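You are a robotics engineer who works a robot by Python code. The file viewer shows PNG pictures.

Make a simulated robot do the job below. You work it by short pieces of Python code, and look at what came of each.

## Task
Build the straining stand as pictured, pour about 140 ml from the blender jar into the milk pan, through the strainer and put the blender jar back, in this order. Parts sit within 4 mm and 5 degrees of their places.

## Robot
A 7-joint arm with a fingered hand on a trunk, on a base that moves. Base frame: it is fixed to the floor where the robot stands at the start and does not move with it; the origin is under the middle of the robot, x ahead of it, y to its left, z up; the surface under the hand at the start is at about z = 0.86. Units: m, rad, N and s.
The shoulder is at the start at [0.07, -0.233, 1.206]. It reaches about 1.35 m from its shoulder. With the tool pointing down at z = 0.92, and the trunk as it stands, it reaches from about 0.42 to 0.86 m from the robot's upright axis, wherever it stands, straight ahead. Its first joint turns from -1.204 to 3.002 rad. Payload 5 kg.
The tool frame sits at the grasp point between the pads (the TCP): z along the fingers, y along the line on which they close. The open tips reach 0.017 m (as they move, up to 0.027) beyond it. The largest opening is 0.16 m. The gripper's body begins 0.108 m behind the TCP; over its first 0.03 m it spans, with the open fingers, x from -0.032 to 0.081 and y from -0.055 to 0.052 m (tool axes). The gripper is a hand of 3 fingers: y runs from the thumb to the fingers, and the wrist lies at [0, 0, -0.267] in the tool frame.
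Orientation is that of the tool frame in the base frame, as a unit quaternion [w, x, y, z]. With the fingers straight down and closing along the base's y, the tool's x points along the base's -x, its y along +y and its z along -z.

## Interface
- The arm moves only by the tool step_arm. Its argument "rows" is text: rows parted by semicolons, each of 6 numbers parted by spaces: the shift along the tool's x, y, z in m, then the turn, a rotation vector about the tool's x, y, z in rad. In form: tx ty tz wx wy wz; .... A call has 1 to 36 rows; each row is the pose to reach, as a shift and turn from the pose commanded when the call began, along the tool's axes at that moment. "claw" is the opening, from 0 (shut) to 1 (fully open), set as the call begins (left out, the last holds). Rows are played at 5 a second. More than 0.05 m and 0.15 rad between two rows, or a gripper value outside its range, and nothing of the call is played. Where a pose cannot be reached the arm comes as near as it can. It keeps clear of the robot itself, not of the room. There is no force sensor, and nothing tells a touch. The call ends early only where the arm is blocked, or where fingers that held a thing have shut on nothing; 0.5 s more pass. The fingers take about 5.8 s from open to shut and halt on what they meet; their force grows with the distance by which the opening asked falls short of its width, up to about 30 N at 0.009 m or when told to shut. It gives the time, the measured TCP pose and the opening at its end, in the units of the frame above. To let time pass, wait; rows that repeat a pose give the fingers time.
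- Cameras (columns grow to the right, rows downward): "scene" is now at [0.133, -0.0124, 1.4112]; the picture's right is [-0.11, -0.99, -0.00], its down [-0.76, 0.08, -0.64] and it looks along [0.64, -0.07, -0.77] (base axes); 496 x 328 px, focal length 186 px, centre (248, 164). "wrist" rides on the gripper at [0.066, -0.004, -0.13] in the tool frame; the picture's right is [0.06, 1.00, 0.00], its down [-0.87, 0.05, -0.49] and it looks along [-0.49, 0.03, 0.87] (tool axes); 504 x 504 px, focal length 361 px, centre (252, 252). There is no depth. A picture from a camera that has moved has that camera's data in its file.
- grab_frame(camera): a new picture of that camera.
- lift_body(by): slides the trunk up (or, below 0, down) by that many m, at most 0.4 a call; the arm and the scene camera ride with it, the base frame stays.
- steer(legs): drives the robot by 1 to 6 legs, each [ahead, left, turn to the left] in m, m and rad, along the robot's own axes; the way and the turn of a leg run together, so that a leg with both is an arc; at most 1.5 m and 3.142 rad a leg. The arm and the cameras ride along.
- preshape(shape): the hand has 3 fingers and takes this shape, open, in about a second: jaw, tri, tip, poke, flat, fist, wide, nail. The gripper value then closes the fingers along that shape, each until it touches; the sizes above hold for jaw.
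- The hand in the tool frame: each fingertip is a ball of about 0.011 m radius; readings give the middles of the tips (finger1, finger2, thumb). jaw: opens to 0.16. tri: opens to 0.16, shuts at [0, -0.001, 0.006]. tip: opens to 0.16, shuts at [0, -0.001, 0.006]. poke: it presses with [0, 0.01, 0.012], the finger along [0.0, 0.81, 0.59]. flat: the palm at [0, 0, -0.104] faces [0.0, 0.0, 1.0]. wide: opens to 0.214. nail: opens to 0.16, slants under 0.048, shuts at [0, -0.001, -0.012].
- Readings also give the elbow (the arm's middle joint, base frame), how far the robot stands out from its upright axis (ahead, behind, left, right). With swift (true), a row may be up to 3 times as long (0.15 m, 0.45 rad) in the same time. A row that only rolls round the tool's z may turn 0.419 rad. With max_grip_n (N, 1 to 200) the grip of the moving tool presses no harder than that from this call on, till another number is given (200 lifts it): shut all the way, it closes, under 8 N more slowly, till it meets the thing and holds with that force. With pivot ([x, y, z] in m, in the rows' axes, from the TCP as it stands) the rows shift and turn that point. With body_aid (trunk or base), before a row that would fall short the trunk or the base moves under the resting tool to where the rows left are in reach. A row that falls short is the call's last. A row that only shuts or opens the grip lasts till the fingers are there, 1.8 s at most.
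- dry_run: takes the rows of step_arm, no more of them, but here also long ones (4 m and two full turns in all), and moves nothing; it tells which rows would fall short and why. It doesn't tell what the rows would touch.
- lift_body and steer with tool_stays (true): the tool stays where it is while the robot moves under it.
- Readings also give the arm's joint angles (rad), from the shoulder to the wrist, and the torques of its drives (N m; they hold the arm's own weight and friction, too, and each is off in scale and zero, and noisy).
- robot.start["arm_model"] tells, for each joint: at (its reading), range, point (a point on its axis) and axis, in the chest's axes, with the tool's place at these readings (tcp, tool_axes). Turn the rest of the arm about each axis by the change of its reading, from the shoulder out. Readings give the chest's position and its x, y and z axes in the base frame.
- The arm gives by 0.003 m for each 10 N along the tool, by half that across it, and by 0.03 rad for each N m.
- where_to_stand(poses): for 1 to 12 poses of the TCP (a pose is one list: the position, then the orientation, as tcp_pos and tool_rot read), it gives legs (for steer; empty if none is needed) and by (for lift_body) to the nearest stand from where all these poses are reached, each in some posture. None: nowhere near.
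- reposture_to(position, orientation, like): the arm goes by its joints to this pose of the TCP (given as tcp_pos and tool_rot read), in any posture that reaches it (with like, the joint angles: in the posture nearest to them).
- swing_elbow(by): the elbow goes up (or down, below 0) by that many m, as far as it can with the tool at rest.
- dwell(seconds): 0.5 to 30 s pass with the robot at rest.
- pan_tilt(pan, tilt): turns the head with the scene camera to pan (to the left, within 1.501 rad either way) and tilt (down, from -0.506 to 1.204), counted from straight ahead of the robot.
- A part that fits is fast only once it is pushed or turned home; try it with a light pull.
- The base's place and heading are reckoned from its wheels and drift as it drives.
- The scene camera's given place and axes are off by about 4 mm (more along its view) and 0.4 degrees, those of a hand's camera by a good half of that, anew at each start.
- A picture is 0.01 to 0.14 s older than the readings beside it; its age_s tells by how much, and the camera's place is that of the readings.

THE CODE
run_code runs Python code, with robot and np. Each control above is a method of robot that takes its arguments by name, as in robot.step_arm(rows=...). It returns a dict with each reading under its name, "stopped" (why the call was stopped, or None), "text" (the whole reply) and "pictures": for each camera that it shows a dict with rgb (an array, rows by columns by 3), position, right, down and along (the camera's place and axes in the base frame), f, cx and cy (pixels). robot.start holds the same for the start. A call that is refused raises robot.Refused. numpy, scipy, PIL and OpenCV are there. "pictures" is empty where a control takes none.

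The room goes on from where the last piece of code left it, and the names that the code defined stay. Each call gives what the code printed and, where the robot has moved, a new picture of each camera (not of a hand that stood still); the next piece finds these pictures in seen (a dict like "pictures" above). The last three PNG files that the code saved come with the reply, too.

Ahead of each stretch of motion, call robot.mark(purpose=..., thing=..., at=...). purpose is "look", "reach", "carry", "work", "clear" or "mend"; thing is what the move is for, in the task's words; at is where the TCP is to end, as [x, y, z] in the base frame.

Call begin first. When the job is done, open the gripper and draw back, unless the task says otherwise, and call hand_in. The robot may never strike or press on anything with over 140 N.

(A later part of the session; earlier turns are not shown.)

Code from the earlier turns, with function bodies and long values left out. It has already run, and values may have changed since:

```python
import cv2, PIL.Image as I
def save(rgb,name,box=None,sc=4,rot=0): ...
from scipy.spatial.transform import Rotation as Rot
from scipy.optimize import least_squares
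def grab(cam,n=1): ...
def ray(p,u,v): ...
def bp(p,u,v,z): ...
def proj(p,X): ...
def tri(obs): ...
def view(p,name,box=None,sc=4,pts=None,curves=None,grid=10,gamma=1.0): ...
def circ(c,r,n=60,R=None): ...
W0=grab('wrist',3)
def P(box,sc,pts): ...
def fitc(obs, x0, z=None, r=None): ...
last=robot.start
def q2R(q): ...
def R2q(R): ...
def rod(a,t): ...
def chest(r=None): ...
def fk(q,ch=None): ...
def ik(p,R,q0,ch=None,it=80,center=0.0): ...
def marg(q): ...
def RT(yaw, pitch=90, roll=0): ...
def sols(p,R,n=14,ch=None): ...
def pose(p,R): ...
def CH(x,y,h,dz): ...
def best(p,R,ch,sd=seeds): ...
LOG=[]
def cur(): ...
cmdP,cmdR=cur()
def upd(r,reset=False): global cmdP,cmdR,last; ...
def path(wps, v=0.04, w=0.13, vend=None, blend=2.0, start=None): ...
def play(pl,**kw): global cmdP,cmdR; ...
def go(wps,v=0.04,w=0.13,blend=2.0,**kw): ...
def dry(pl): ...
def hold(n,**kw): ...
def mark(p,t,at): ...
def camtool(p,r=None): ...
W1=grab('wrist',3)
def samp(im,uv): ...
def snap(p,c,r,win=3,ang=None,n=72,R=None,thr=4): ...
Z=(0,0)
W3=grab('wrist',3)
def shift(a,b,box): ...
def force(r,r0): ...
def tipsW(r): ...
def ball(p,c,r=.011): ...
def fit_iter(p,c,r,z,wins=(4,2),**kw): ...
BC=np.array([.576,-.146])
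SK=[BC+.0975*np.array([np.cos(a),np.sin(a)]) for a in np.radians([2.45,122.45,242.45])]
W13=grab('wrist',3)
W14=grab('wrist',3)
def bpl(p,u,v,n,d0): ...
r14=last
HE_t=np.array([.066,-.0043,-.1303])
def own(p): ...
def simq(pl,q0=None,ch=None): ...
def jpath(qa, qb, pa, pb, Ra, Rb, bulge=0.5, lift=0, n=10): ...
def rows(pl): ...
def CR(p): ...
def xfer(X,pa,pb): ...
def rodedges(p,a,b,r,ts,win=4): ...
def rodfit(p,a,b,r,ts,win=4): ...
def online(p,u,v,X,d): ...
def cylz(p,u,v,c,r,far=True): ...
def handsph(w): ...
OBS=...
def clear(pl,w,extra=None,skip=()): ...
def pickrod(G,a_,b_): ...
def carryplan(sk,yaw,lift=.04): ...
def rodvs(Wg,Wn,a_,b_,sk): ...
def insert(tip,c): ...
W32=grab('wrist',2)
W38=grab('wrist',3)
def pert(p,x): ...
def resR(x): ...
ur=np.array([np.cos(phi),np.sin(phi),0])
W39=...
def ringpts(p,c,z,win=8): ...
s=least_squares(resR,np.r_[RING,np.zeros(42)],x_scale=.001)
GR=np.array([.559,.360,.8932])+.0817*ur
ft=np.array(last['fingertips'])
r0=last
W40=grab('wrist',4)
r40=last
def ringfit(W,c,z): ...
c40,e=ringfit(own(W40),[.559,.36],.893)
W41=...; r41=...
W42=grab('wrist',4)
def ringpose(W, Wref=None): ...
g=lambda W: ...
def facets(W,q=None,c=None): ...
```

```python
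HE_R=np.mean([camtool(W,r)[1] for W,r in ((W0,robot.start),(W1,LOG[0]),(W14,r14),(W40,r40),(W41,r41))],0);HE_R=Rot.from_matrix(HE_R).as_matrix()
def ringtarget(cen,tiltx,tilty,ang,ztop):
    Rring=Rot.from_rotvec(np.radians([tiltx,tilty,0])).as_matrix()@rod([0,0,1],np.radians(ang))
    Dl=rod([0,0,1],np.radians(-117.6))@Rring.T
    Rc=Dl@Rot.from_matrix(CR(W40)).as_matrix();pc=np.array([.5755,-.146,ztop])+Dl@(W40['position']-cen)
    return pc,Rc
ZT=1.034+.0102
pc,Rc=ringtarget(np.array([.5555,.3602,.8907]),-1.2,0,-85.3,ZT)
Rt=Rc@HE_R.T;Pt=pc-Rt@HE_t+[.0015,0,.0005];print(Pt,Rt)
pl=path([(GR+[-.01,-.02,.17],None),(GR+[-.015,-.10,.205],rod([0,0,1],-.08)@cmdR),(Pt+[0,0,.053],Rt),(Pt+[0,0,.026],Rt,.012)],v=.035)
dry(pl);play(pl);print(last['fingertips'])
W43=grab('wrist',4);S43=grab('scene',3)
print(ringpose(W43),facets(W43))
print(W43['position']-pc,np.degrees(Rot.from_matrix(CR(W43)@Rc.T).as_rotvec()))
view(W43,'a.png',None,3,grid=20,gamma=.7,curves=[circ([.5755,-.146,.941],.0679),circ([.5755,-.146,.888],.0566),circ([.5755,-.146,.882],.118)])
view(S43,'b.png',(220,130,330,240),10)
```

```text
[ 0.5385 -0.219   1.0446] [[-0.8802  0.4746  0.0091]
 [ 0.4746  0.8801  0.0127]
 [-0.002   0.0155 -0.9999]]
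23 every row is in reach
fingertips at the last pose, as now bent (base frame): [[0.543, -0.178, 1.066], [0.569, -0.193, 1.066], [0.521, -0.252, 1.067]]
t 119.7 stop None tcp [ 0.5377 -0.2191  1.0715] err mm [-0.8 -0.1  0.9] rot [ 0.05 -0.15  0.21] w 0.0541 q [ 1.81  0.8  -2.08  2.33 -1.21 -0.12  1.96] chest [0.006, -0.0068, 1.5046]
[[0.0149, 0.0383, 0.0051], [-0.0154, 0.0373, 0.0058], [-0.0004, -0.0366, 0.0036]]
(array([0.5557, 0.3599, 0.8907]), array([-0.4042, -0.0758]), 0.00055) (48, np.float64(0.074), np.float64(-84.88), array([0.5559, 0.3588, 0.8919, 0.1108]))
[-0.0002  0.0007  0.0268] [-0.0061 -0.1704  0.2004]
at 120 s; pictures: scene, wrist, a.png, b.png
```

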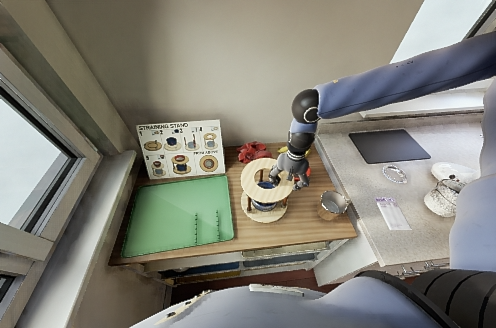

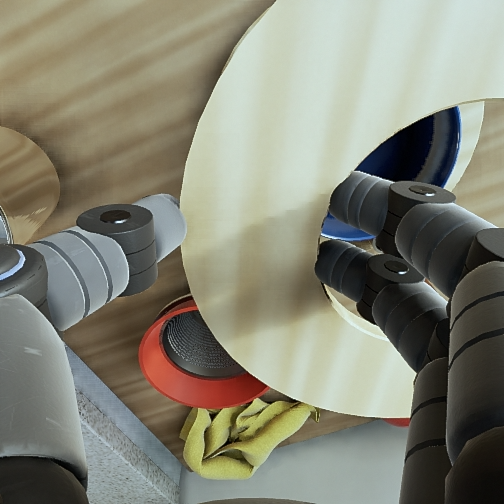

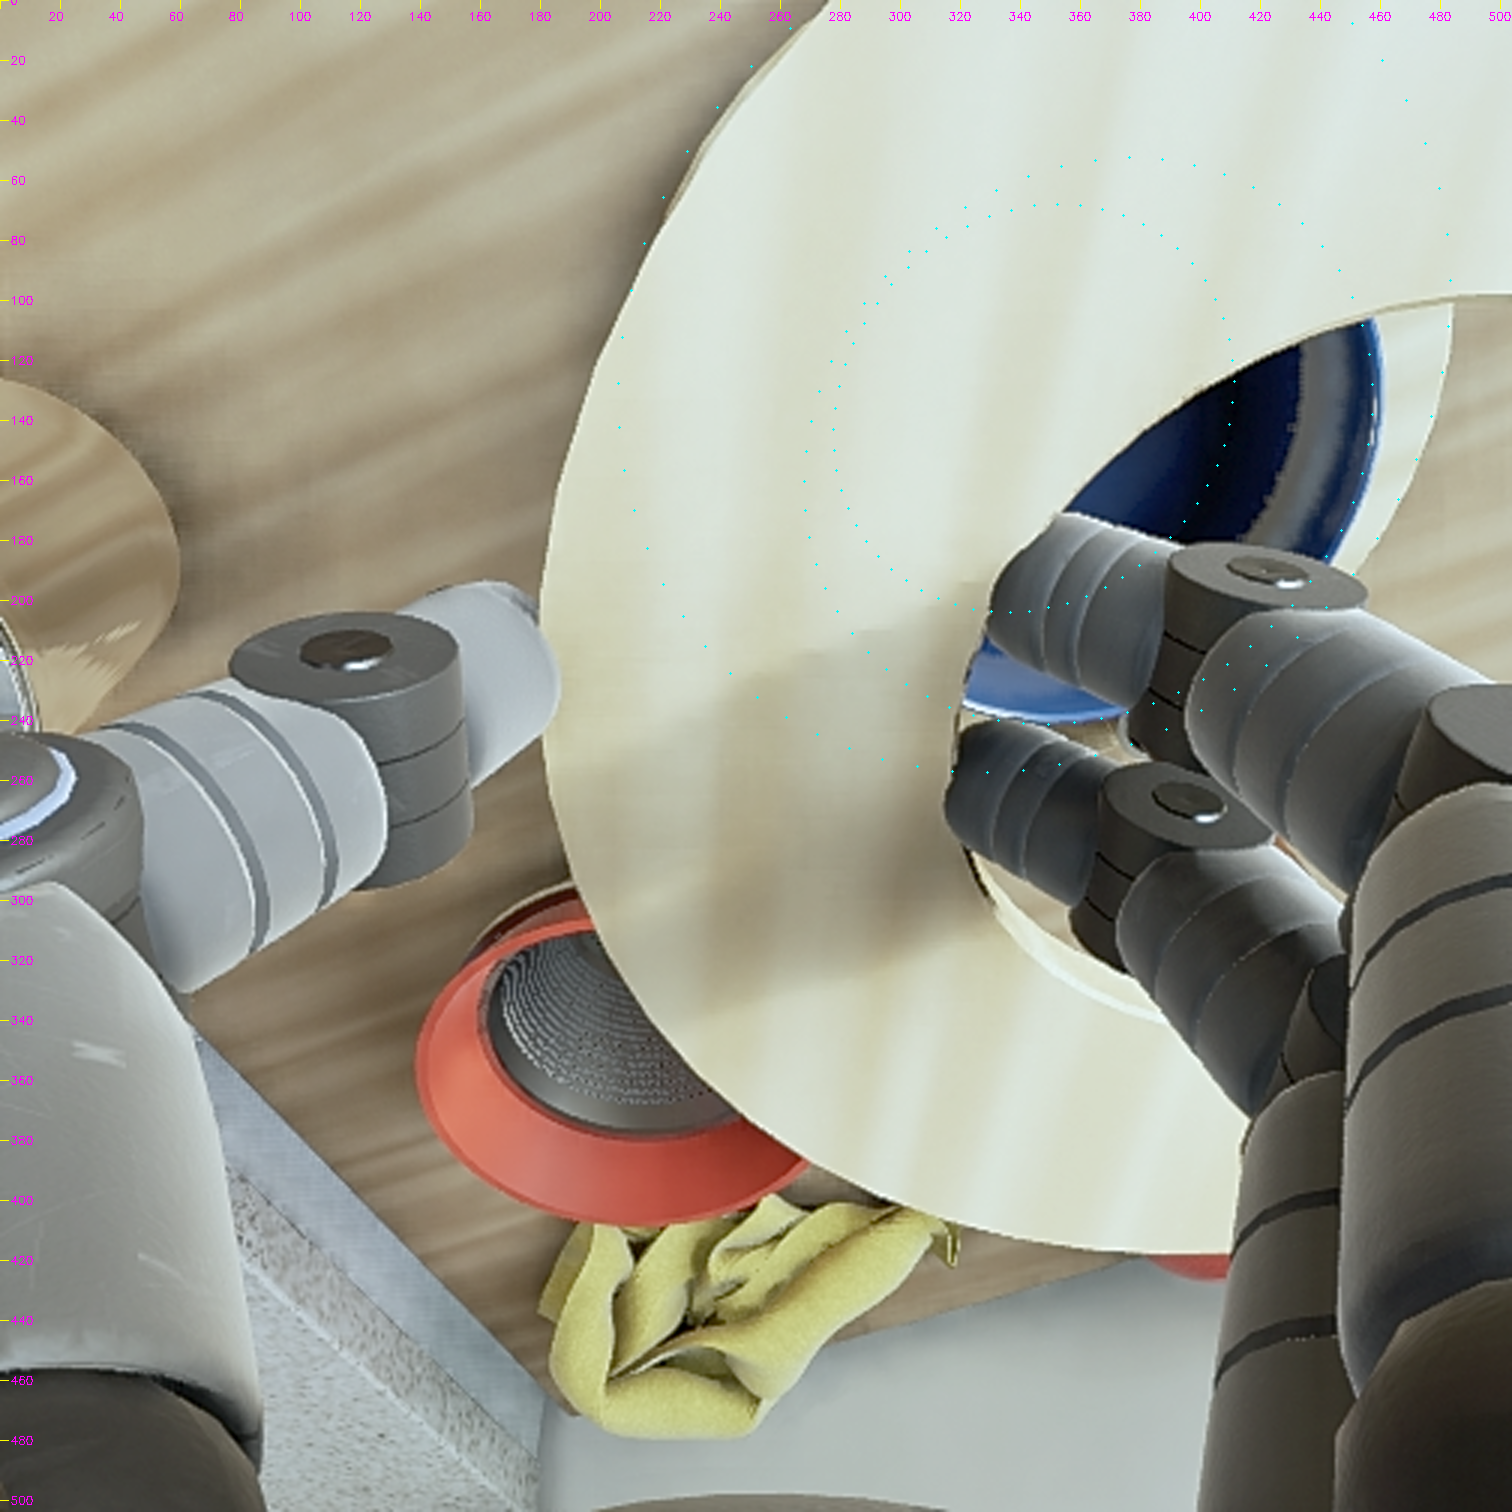

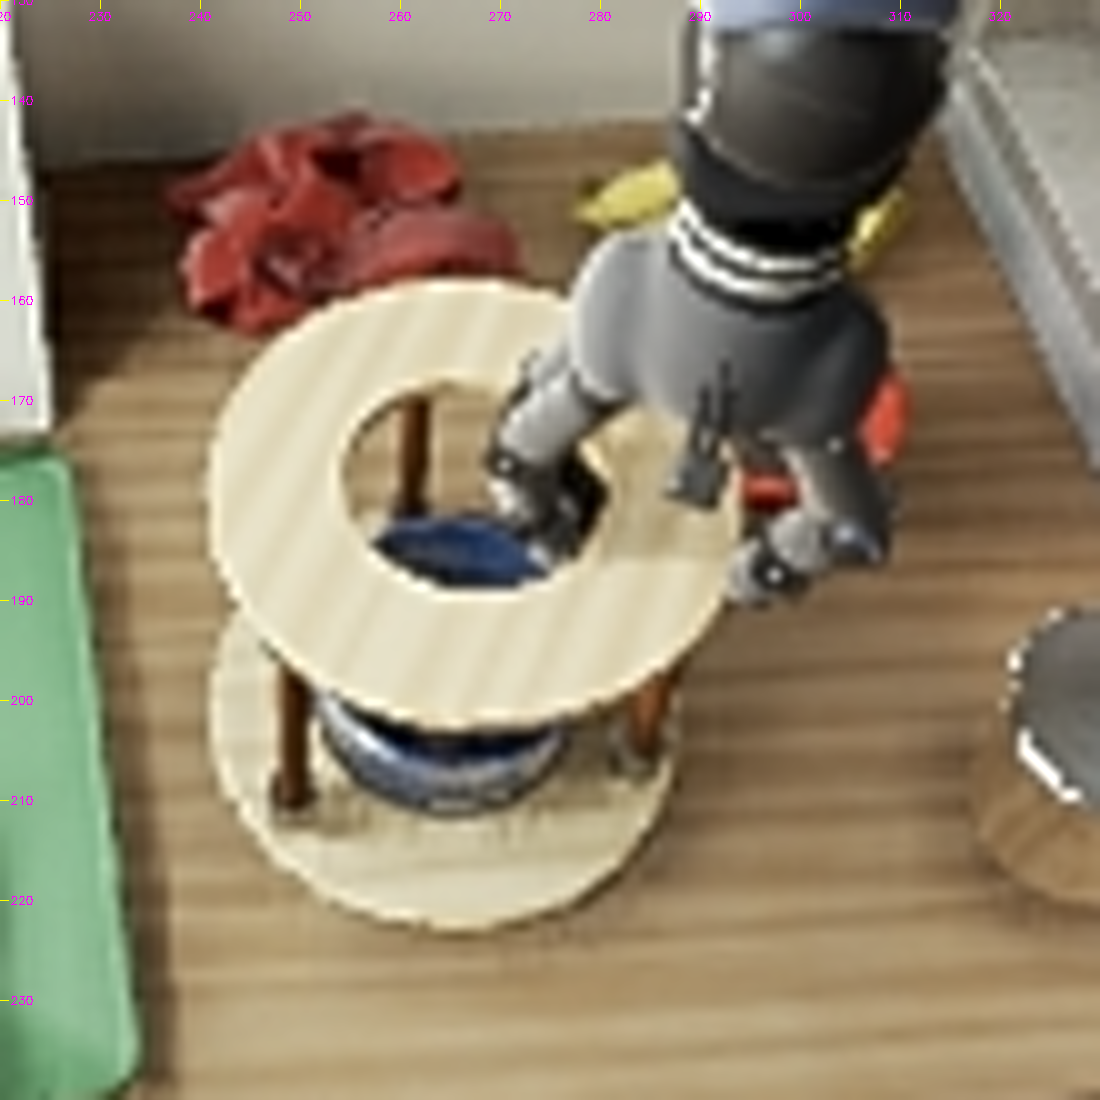

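```python
pp_=P(Z,3,[(1376,320),(1383,400),(1368,490),(1340,555),(980,714),(1050,723),(1115,716)])
pb_=P(Z,3,[(1453,310),(1447,380),(1420,470),(1385,535),(1360,568),(780,40),(735,92),(700,142),(675,190)])
print(fitc([(W43,pp_)],[.5755,-.146,.941,.068],z=.941,r=.0681),fitc([(W43,pb_)],[.5755,-.146,.941,.068],z=.8825,r=.1175),fitc([(W43,pb_)],[.5755,-.146,.941,.118],z=.8825))
print(fit_iter(W13,BC,.118,.8825,wins=(3,2),ang=[(20,110),(140,225),(260,340)])[:2],fit_iter(W13,BC,.0683,.941,wins=(2,1.5))[:2])
I.fromarray(cv2.resize(np.stack([g(W42),g(W43),g(W43)],-1),None,fx=3,fy=3,interpolation=cv2.INTER_CUBIC)).save('a.png')
print('rod tops',[ (online(W,*uv,np.array([*sk,0]),np.array([0,0,1.])).round(4)) for W,uv,sk in ((W32,(261,73),SK[2]),(W38,(263,64),SK[1]),(W32,(227,19),SK[0]))])
```

```text
(array([ 0.5762, -0.1434,  0.941 ,  0.0681]), np.float64(0.35890847390230135)) (array([ 0.5755, -0.1439,  0.8825,  0.1175]), np.float64(0.47319952790234754)) (array([ 0.5758, -0.1442,  0.8825,  0.1177]), np.float64(0.4628939477149933))
(array([ 0.5752, -0.1457,  0.8825,  0.117 ]), np.float64(0.19537542949396686)) (array([ 0.5758, -0.1458,  0.941 ,  0.0676]), np.float64(0.32131273832371354))
rod tops [array([ 0.5309, -0.2324,  1.0329]), array([ 0.5237, -0.0637,  1.0336]), array([ 0.6734, -0.1418,  1.0325])]
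at 120 s; pictures: a.png
```

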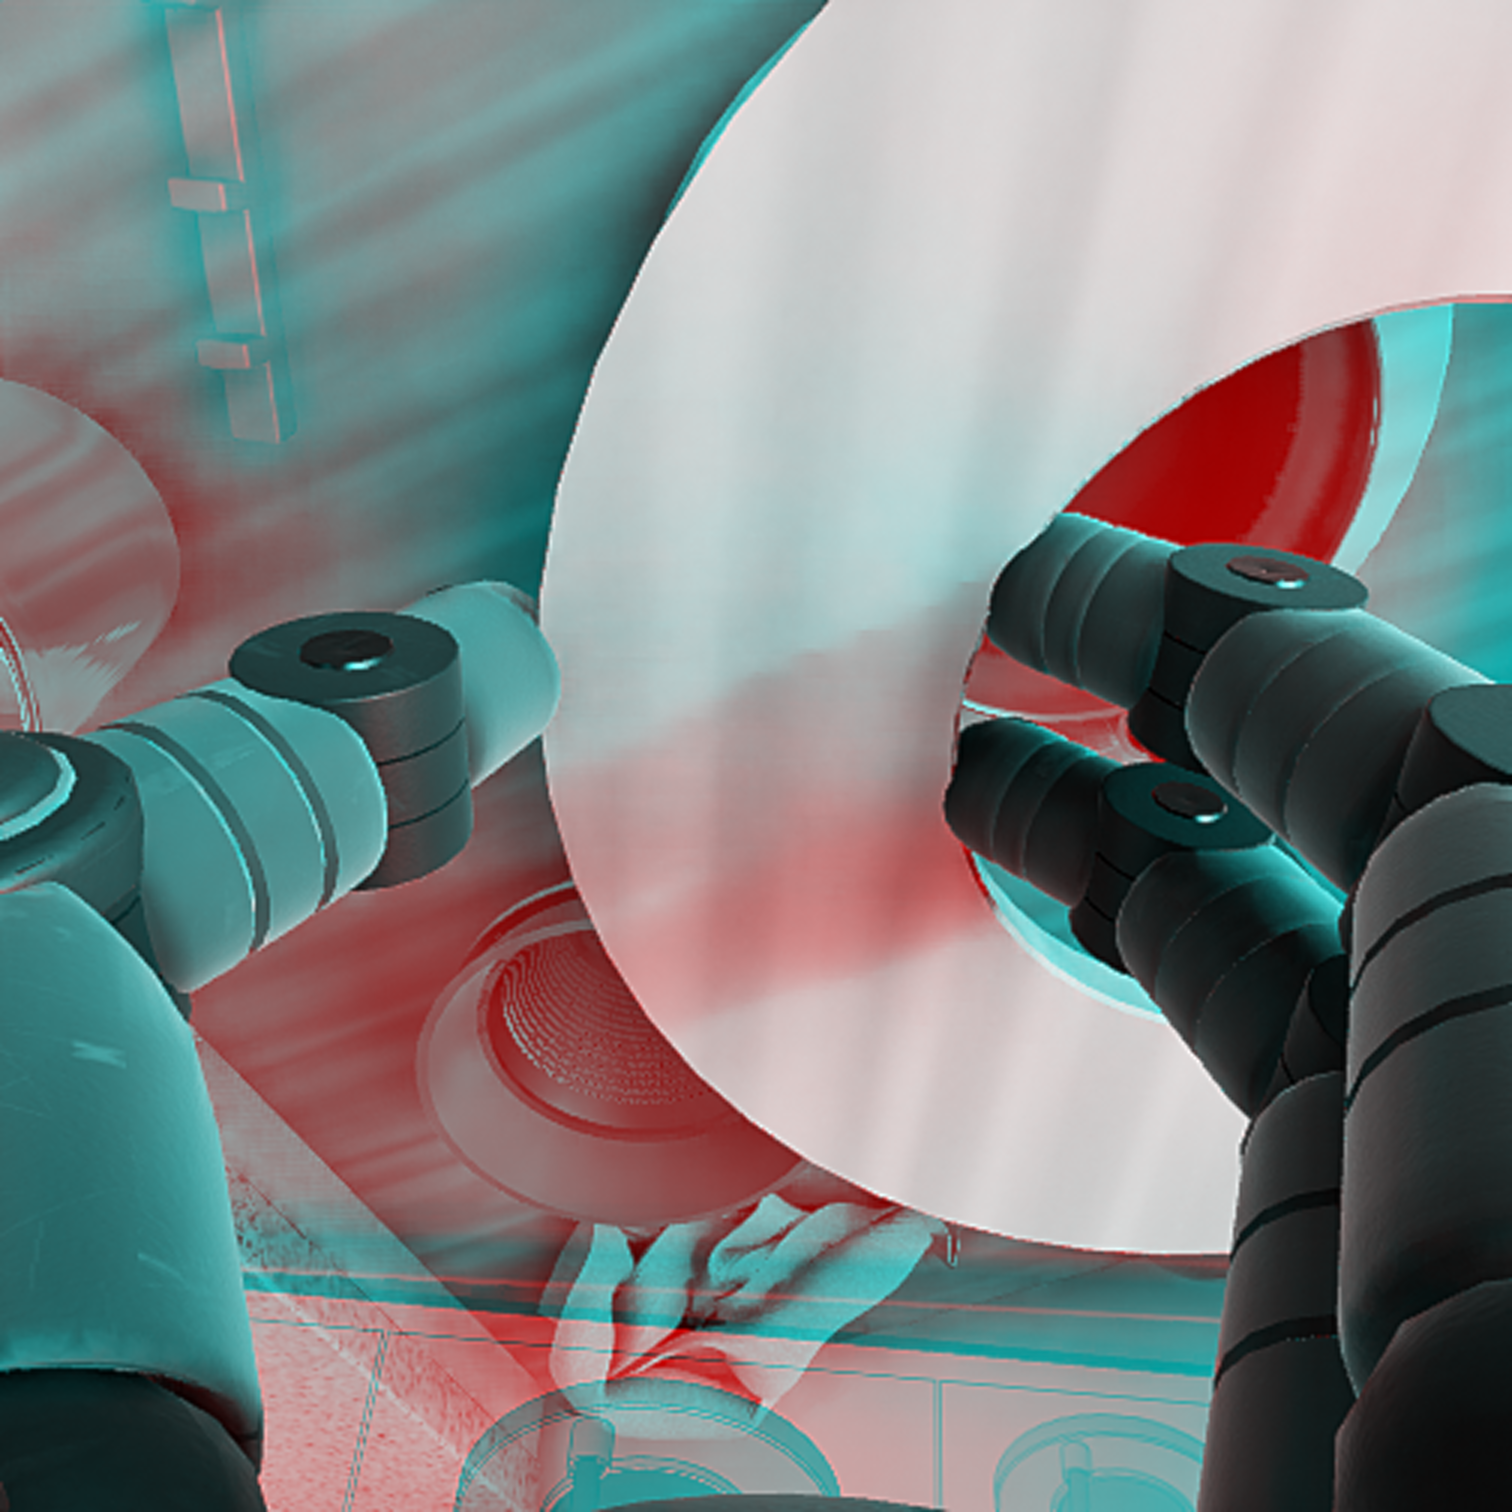

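```python
Dz=rod([0,0,1],np.radians(-.45));c_=np.array([.5755,-.146,0])
Pt2=c_+Dz@(Pt-c_)+[.0008,.0013,0];Rt2=Dz@Rt
r0=last
go([(Pt2+[0,0,.019],Rt2,.005),(Pt2+[0,0,.007],None,.003)],blend=1)
print(force(last,r0),last['fingertips'],last['joint torques'],r0['joint torques'])
W44=grab('wrist',4);S44=grab('scene',3)
print(W44['position']-pc)
I.fromarray(cv2.resize(np.stack([g(W43),g(W44),g(W44)],-1),None,fx=2.5,fy=2.5,interpolation=cv2.INTER_CUBIC)).save('a.png')
```

```text
t 121.3 stop None tcp [ 0.5383 -0.218   1.0538] err mm [-0.4 -0.6  2.2] rot [-0.34 -0.28  0.18] w 0.0541 q [ 1.78  0.79 -2.08  2.32 -1.2  -0.15  1.96] chest [0.0062, -0.0065, 1.5046]
[ 0.5  0.4 -1.7] [[0.0149, 0.0383, 0.0051], [-0.0154, 0.0373, 0.0058], [-0.0004, -0.0366, 0.0036]] [40.86, -3.22, 14.47, 3.06, 0.19, -0.35, 0.38] [39.26, -5.13, 15.26, 2.01, 0.07, -0.3, 0.19]
[-0.0002  0.0013  0.0093]
at 121 s; pictures: scene, wrist, a.png
```

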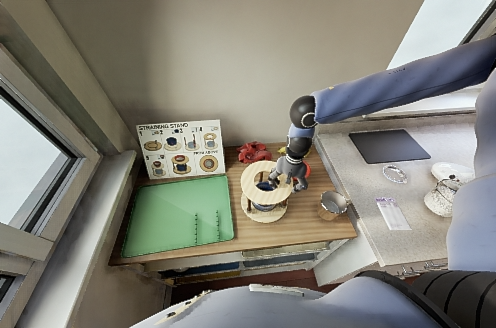

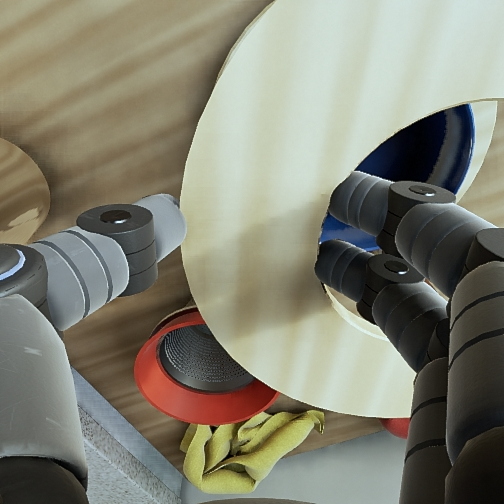

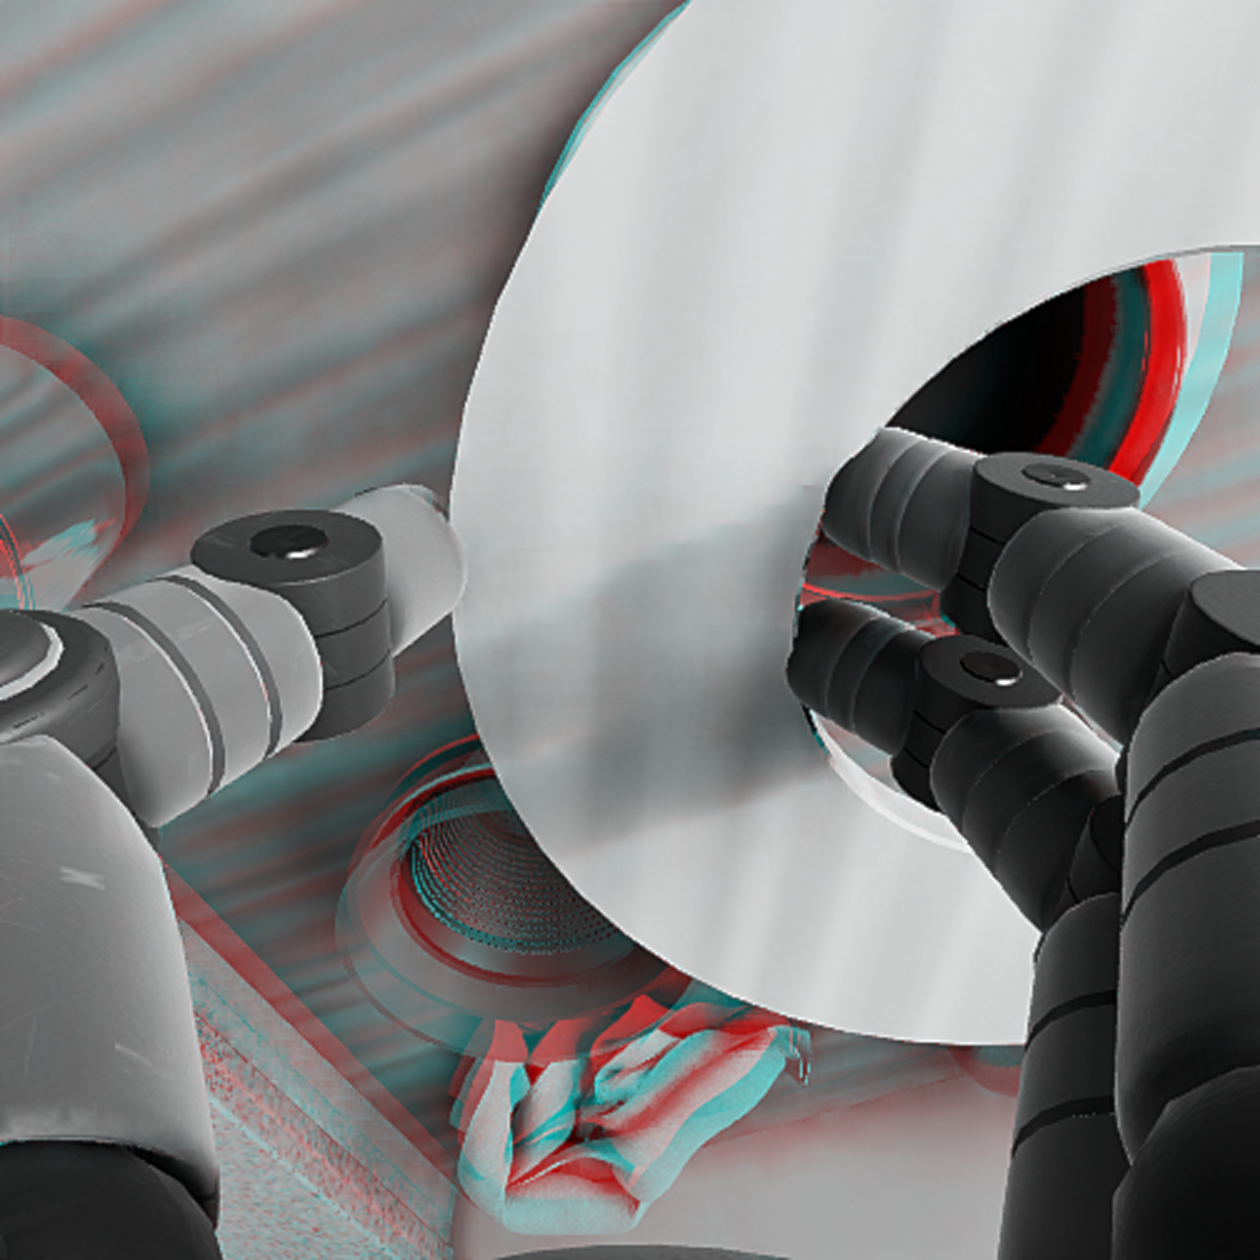

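```python
mark('work','ring',Pt2-[0,0,.002])
r0=last
go([(Pt2-[0,0,.005],None,.003)],blend=1)
print(force(last,r0),last['fingertips'],last['joint torques'],r0['joint torques'])
W45=grab('wrist',4);S45=grab('scene',3)
print(W45['position']-pc,ringpose(W44),ringpose(W45))
I.fromarray(cv2.resize(np.stack([g(W44),g(W45),g(W45)],-1),None,fx=2.5,fy=2.5,interpolation=cv2.INTER_CUBIC)).save('a.png')
```

```text
t 122.6 stop None tcp [ 0.5382 -0.2174  1.0433] err mm [-0.5 -0.   3.7] rot [-0.23 -0.31  0.18] w 0.0543 q [ 1.76  0.79 -2.09  2.31 -1.19 -0.17  1.96] chest [0.0056, -0.0065, 1.5047]
[-0.1 -0.5  6.7] [[0.0149, 0.0383, 0.0051], [-0.0154, 0.0373, 0.0058], [-0.0004, -0.0366, 0.0036]] [38.31, -4.41, 11.99, 2.55, 0.34, -0.3, 0.13] [40.86, -3.22, 14.47, 3.06, 0.19, -0.35, 0.38]
[-0.0006  0.0018 -0.0018] (array([0.5554, 0.3598, 0.8917]), array([-0.0389,  0.1577]), 0.00052) (array([0.555 , 0.36  , 0.8924]), array([-0.3356,  0.3046]), 0.00049)
at 123 s; pictures: scene, wrist, a.png
```

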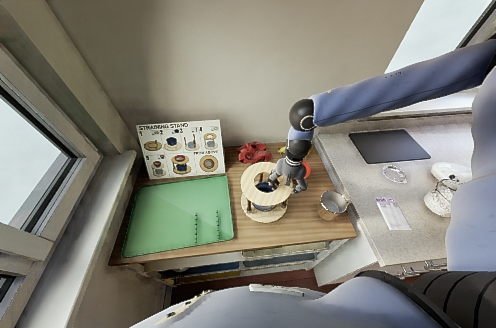

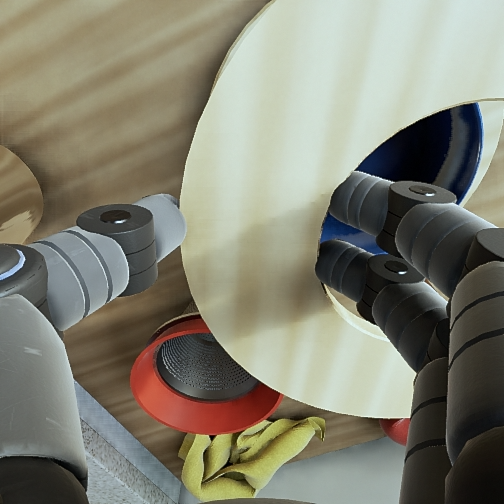

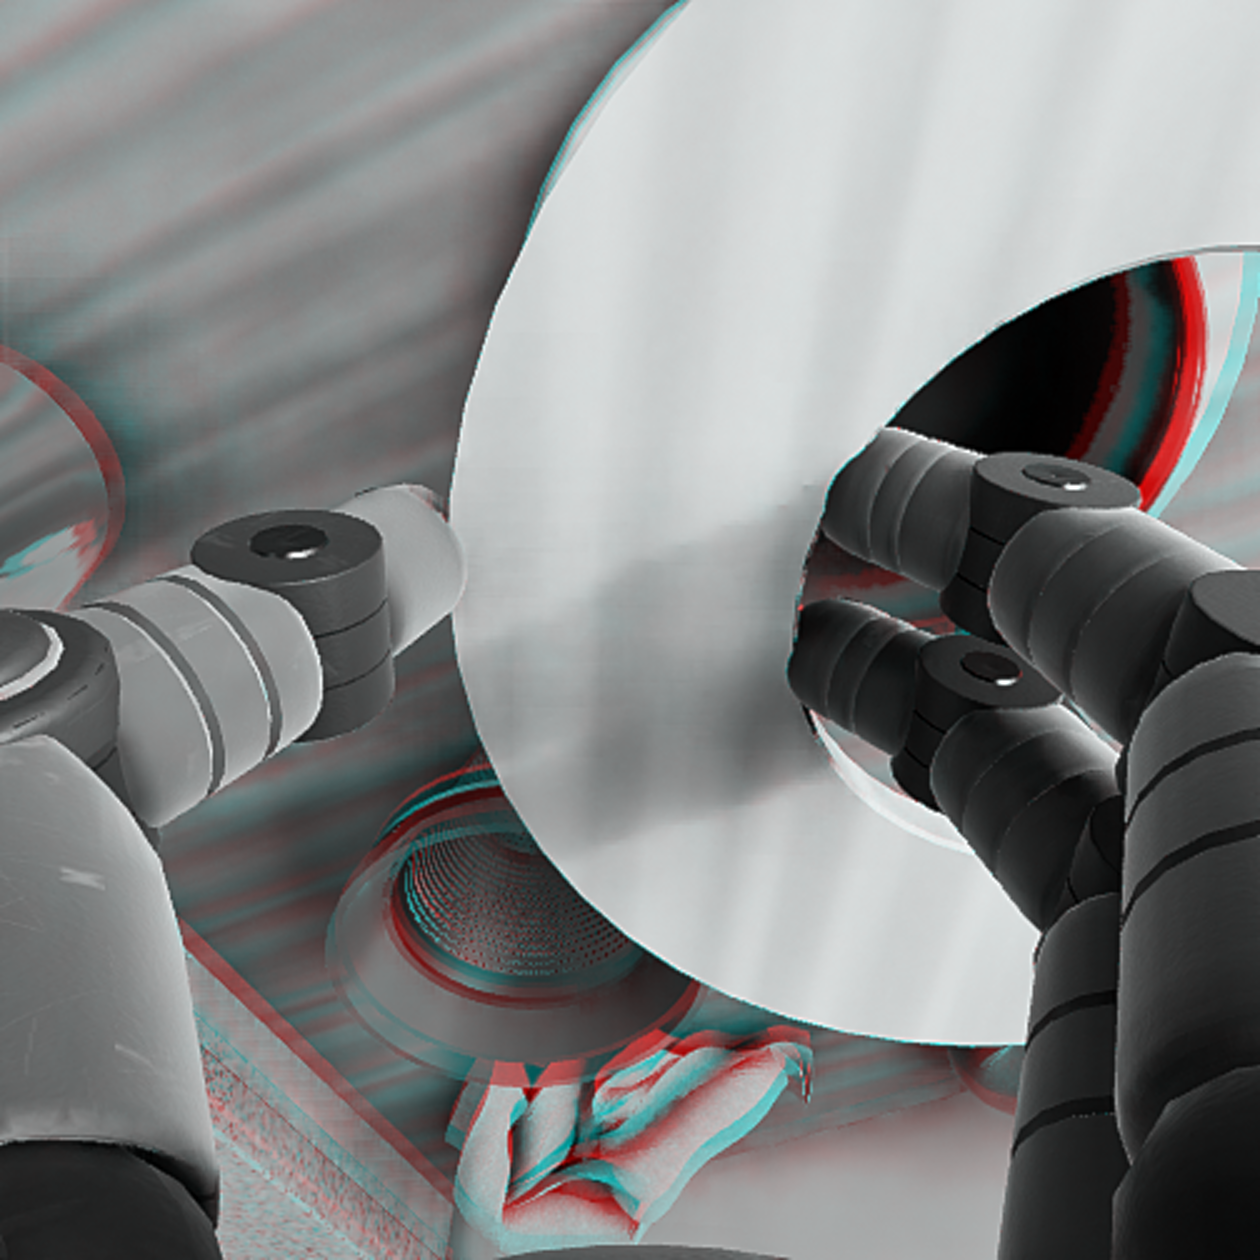

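```python
mark('clear','ring',cmdP+[0,0,.045])
hold(1,claw=.48)
W46=grab('wrist',3)
for k in ('rod1','rod2','rod3','pan'): OBS.pop(k)
OBS['stand']=(.576,-.146,.113,1.044)
Rs=RT(152);SPg=np.array([.6995,-.336,.9515])
pl=path([(cmdP+[0,0,.05],Rs,.025),([.68,-.325,1.085],None,.025),(SPg+[0,0,.10],None,.025),(SPg+[0,0,.04],None,.02)])
clear(pl[2:],.16)
mark('reach','strainer',SPg)
play(pl,claw=1.0)
W47=grab('wrist',3);S47=grab('scene',3)
c47=fit_iter(own(W47),[.699,-.336],.0677,.9537,wins=(8,3));print(c47[:2])
view(S47,'b.png',(220,130,370,240),9)
I.fromarray(cv2.resize(np.stack([g(W45),g(W46),g(W46)],-1),None,fx=2,fy=2,interpolation=cv2.INTER_CUBIC)).save('a.png')
```

```text
t 123.9 stop None tcp [ 0.5394 -0.2186  1.0399] err mm [ 0.7 -1.2  0.3] rot [ 0.02 -0.26  0.18] w 0.076 q [ 1.75  0.79 -2.09  2.31 -1.18 -0.17  1.95] chest [0.0059, -0.0066, 1.5046]
{'jar': (0.092, 13, 26), 'strainer': (0.027, 13, 0), 'table': (0.109, 13, 0), 'stand': (0.021, 0, 0)}
t 127.6 stop None tcp [ 0.7017 -0.3358  0.992 ] err mm [2.2 0.2 0.5] rot [-0.03 -0.11 -0.02] w 0.1592 q [ 1.73  0.85 -2.14  1.88 -1.11 -0.04  1.48] chest [0.0077, -0.0072, 1.5039]
(array([ 0.6984, -0.3337,  0.9537,  0.068 ]), np.float64(0.22332806786551665))
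at 128 s; pictures: scene, wrist, b.png, a.png
```

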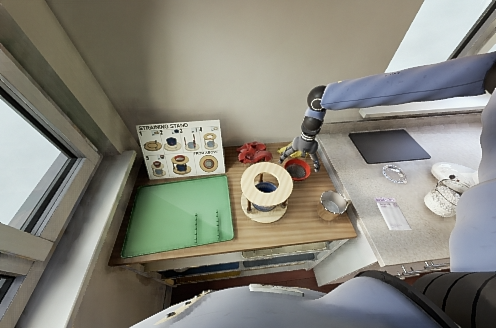

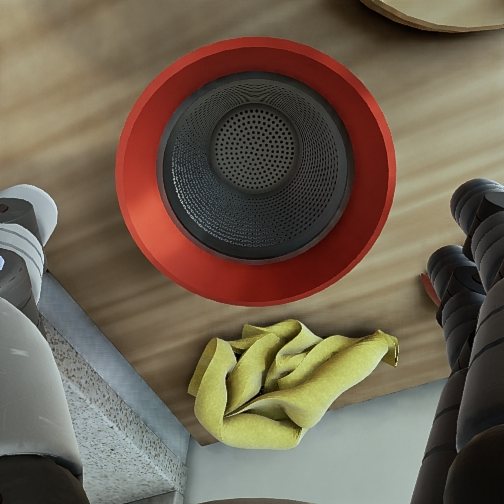

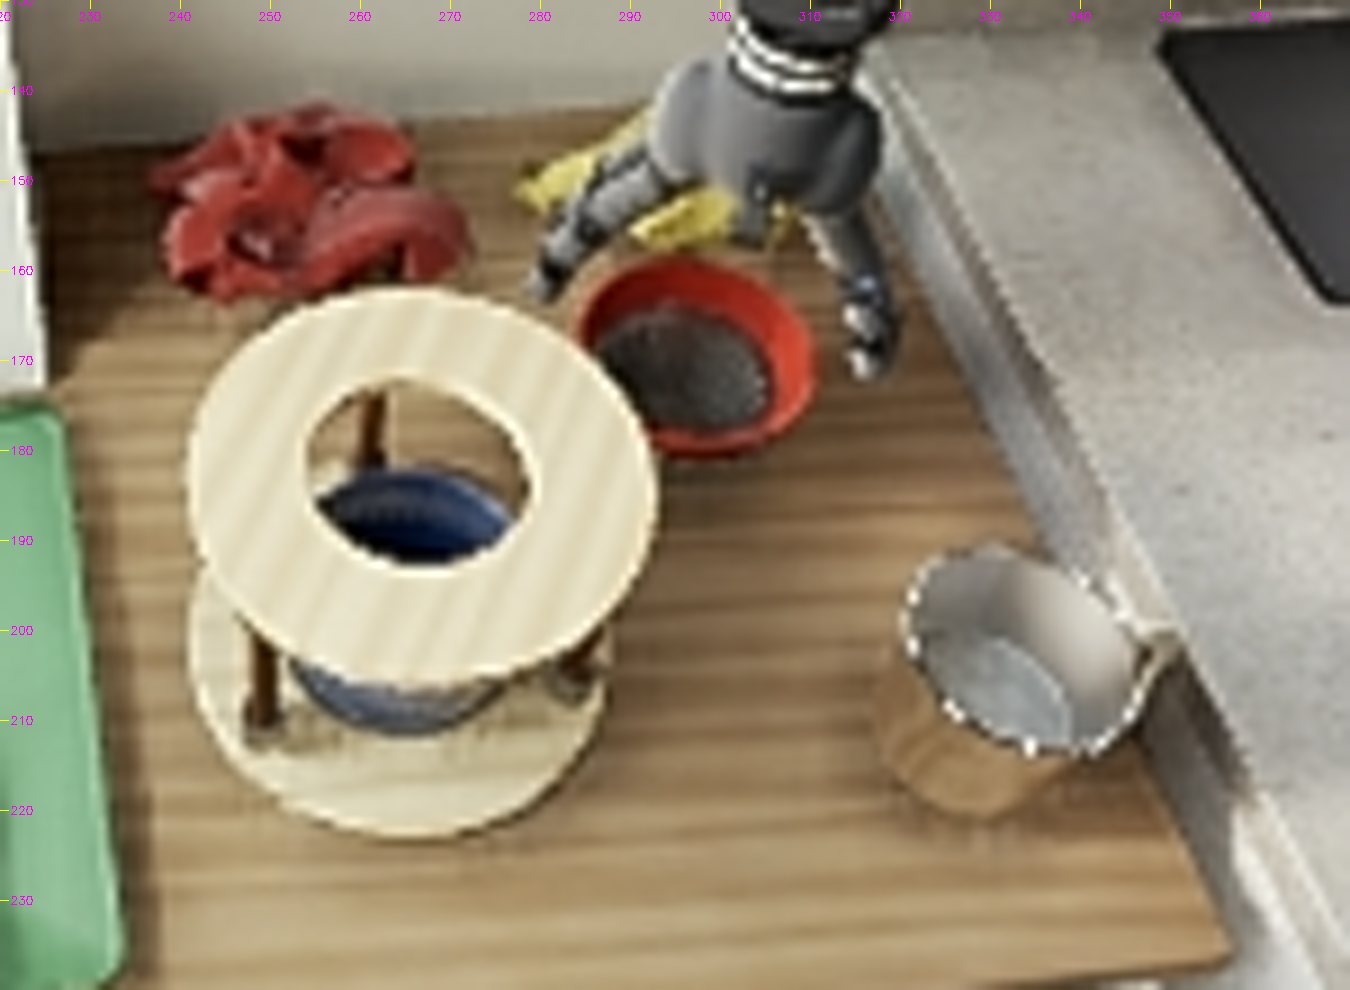

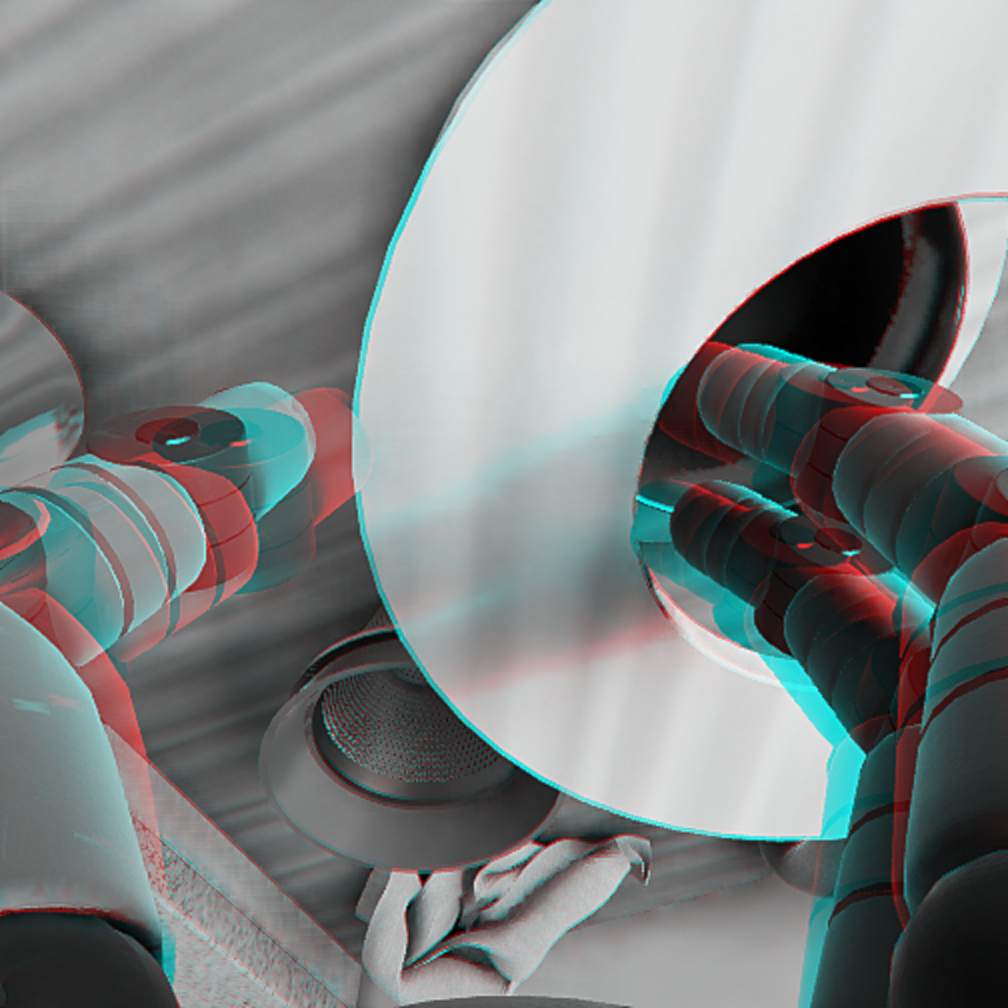

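```python
SPg=np.array([.6984,-.3337,.9515]);r0=last
go([(SPg,None,.015)],blend=1.5)
W48=grab('wrist',1)
c48=fitc([(own(W48),snap(own(W48),[.6984,-.3337,.9537],.0679,8,ang=[(-80,20),(100,200)]))],[.7,-.33,.9537,.068],z=.9537);print(c48,last['fingertips'])
if np.abs(np.abs(np.array(last['fingertips'])[:,1])-.091).max()<.003 and np.linalg.norm(c48[0][:2]-SPg[:2])<.004 and c48[1]<4:
    hold(1,claw=.72,max_grip_n=12);print(last['fingertips'])
    W49=grab('wrist',3);print(shift(W3,W49,(195,115,310,228)))
    if .119<last['gripper_width']<.13:
        ST=np.array([.576,-.1448,1.066]);mark('carry','strainer',ST)
        pl=path([(SPg+[0,0,.12],None,.035),(SPg+[-.02,.03,.2],None,.035),([*ST[:2],1.152],None,.035),([*ST[:2],1.10],None,.02)])
        t=robot.dry_run(rows=rows(pl))['text'];print(t)
        if 'every row' in t:
            play(pl)
            W50=grab('wrist',3);S50=grab('scene',3)
            view(W50,'a.png',None,3,grid=20,curves=[circ([.5755,-.1445,1.043],.1122,120)])
```

```text
t 128.8 stop None tcp [ 0.6989 -0.3332  0.9525] err mm [0.5 0.5 1. ] rot [-0.14 -0.08 -0.02] w 0.1592 q [ 1.68  0.83 -2.15  1.85 -1.06 -0.08  1.47] chest [0.0078, -0.007, 1.5034]
(array([ 0.6992, -0.3339,  0.9537,  0.0679]), np.float64(1.4663439491379193)) [[0.0151, 0.0909, 0.0062], [-0.0145, 0.0894, 0.0054], [-0.0001, -0.0914, 0.0048]]
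t 130.3 stop None tcp [ 0.699  -0.3334  0.953 ] err mm [0.6 0.3 1.5] rot [-0.19 -0.31  0.09] w 0.126 q [ 1.68  0.83 -2.15  1.85 -1.06 -0.08  1.47] chest [0.0076, -0.0071, 1.5034]
[[0.0151, 0.0709, 0.0069], [-0.0147, 0.0721, 0.0058], [-0.0001, -0.0765, 0.0056]]
(0.6, -2.15, 0.427)
every row is in reach
fingertips at the last pose, as now bent (base frame): [[0.595, -0.075, 1.094], [0.622, -0.088, 1.095], [0.539, -0.213, 1.095]]
t 133.9 stop None tcp [ 0.576 -0.145  1.1  ] err mm [ 0.  -0.2  0. ] rot [-0.11  0.03  0.46] w 0.1243 q [ 1.87  0.62 -2.06  2.25 -1.18 -0.    2.05] chest [0.0074, -0.0058, 1.5049]
at 134 s; pictures: scene, wrist, a.png
```

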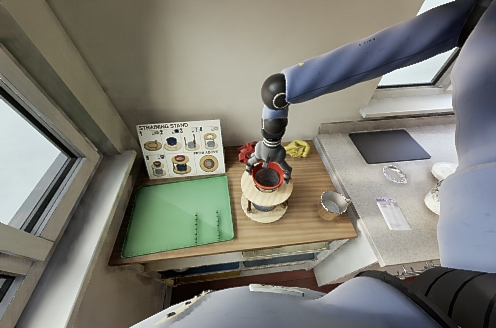

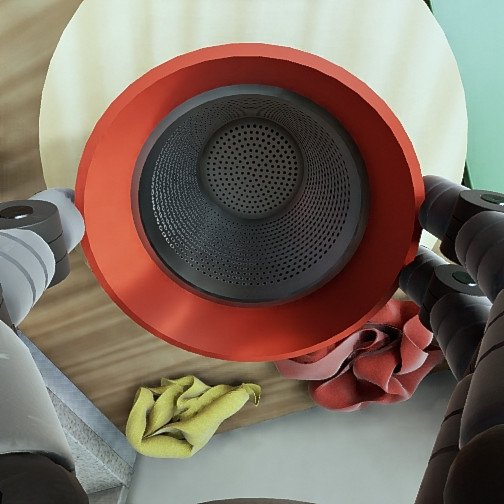

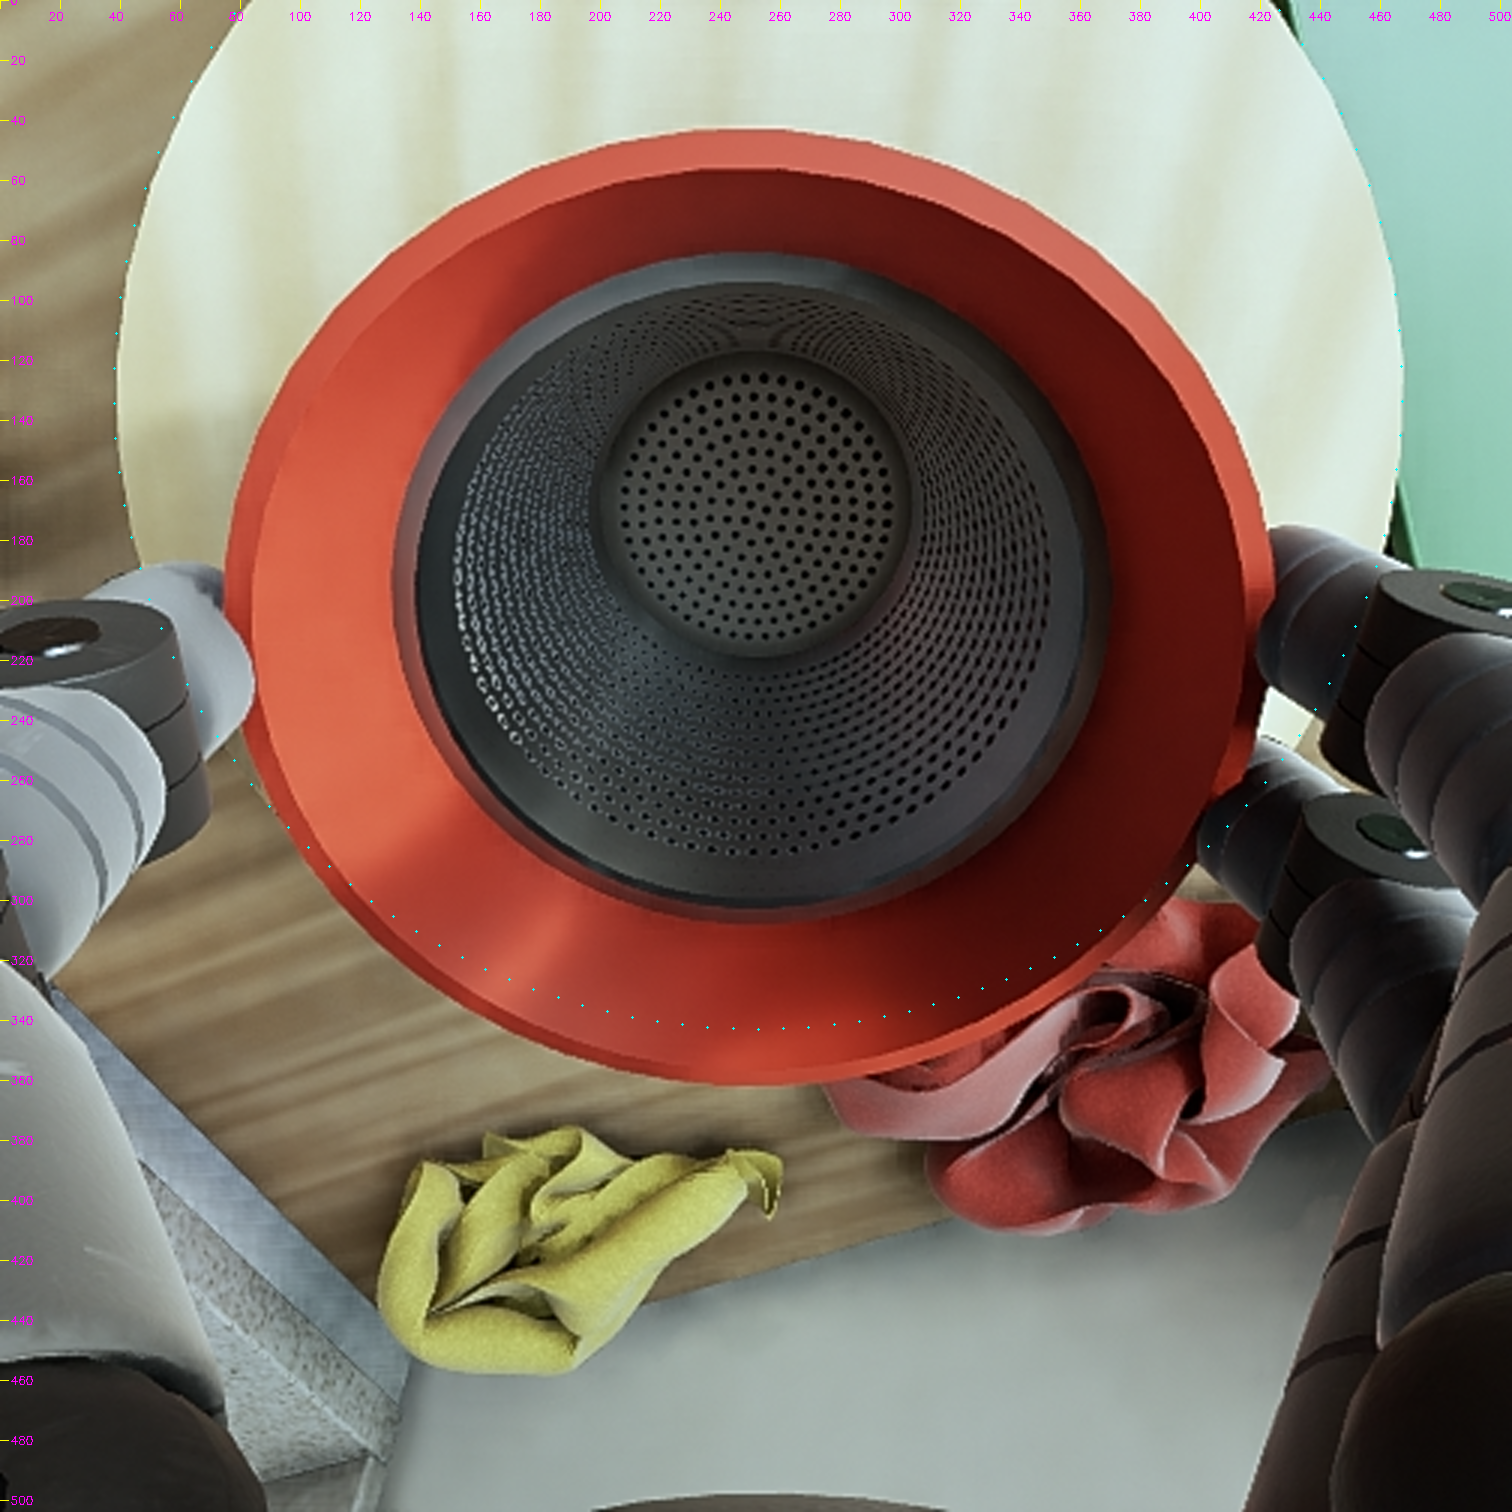

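```python
cr,e,pts=fit_iter(W50,[.5755,-.1445],.1122,1.043,wins=(4,2),ang=[(50,105),(200,255)],n=144);print(cr,e)
cs,e,pts=fit_iter(W50,[.5755,-.1445],.0679,1.102,wins=(8,3),ang=[(-85,30),(85,225)],n=144);print(cs,e)
cs2,e,pts=fit_iter(W50,[.5755,-.1445],.0537,1.080,wins=(8,3),n=144);print(cs2,e)
r0=last;p1=cmdP+[*(cr[:2]-cs2[:2]),0];print(p1-cmdP)
if np.linalg.norm(p1-cmdP)<.004:
    go([([*p1[:2],1.075],None,.012),([*p1[:2],1.0655],None,.005)],blend=1);F=force(last,r0);print(F)
    if F[2]<3:
        go([([*p1[:2],1.063],None,.005)],blend=0);print(force(last,r0))
    W51=grab('wrist',3);print(shift(W50,W51,(195,115,310,228)))
```

```text
[ 0.5766 -0.1445  1.043   0.1123] 0.2244447902197333
[ 0.5753 -0.1455  1.102   0.0684] 0.44338701145923726
[ 0.5752 -0.1429  1.08    0.052 ] 0.9532318793261241
[ 0.0014 -0.0016  0.    ]
t 135.1 stop None tcp [ 0.576  -0.1468  1.0682] err mm [-1.4 -0.4  2.7] rot [-0.22  0.06  0.34] w 0.1242 q [ 1.82  0.61 -2.09  2.22 -1.16 -0.06  2.03] chest [0.0069, -0.0045, 1.5045]
[-0.4  0.3  6.7]
(-0.68, 1.01, 0.89)
at 135 s; pictures: scene, wrist
```

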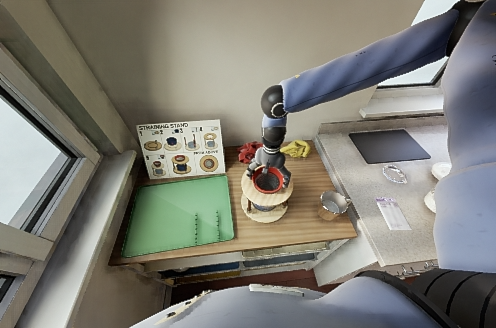

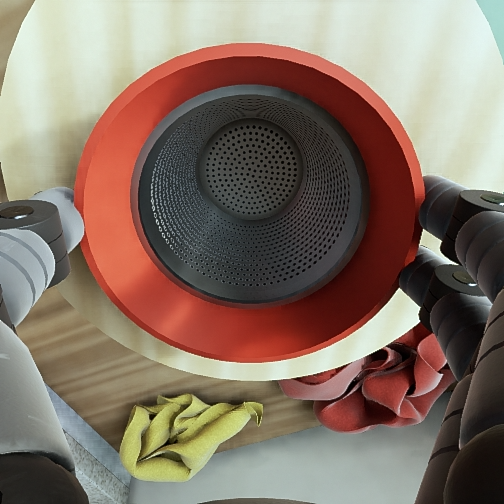

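```python
def centring(W):
    cr,e,pts=fit_iter(W,[.576,-.1445],.1122,1.043,wins=(6,2),ang=[(-70,30),(45,100),(205,255)],n=144);print(cr,e)
    cs,e,pts=fit_iter(W,[.576,-.146],.0682,1.0695,wins=(6,3),ang=[(-85,30),(85,225)],n=144);print(cs,e,(cs-cr)[:2]*1000)
    return cr,cs
cr,cs=centring(W51)
view(W51,'a.png',None,3,grid=20,curves=[circ(cr[:3],cr[3],120),circ(cs[:3],cs[3],90),circ([*cr[:2],1.0475],.0537),circ([*cr[:2],.983],.0318)])
```

```text
[ 0.5775 -0.1471  1.043   0.1117] 0.43730095619003456
[ 0.5758 -0.149   1.0695  0.0689] 0.22309655247124702 [-1.6363 -1.846 ]
at 135 s; pictures: a.png
```

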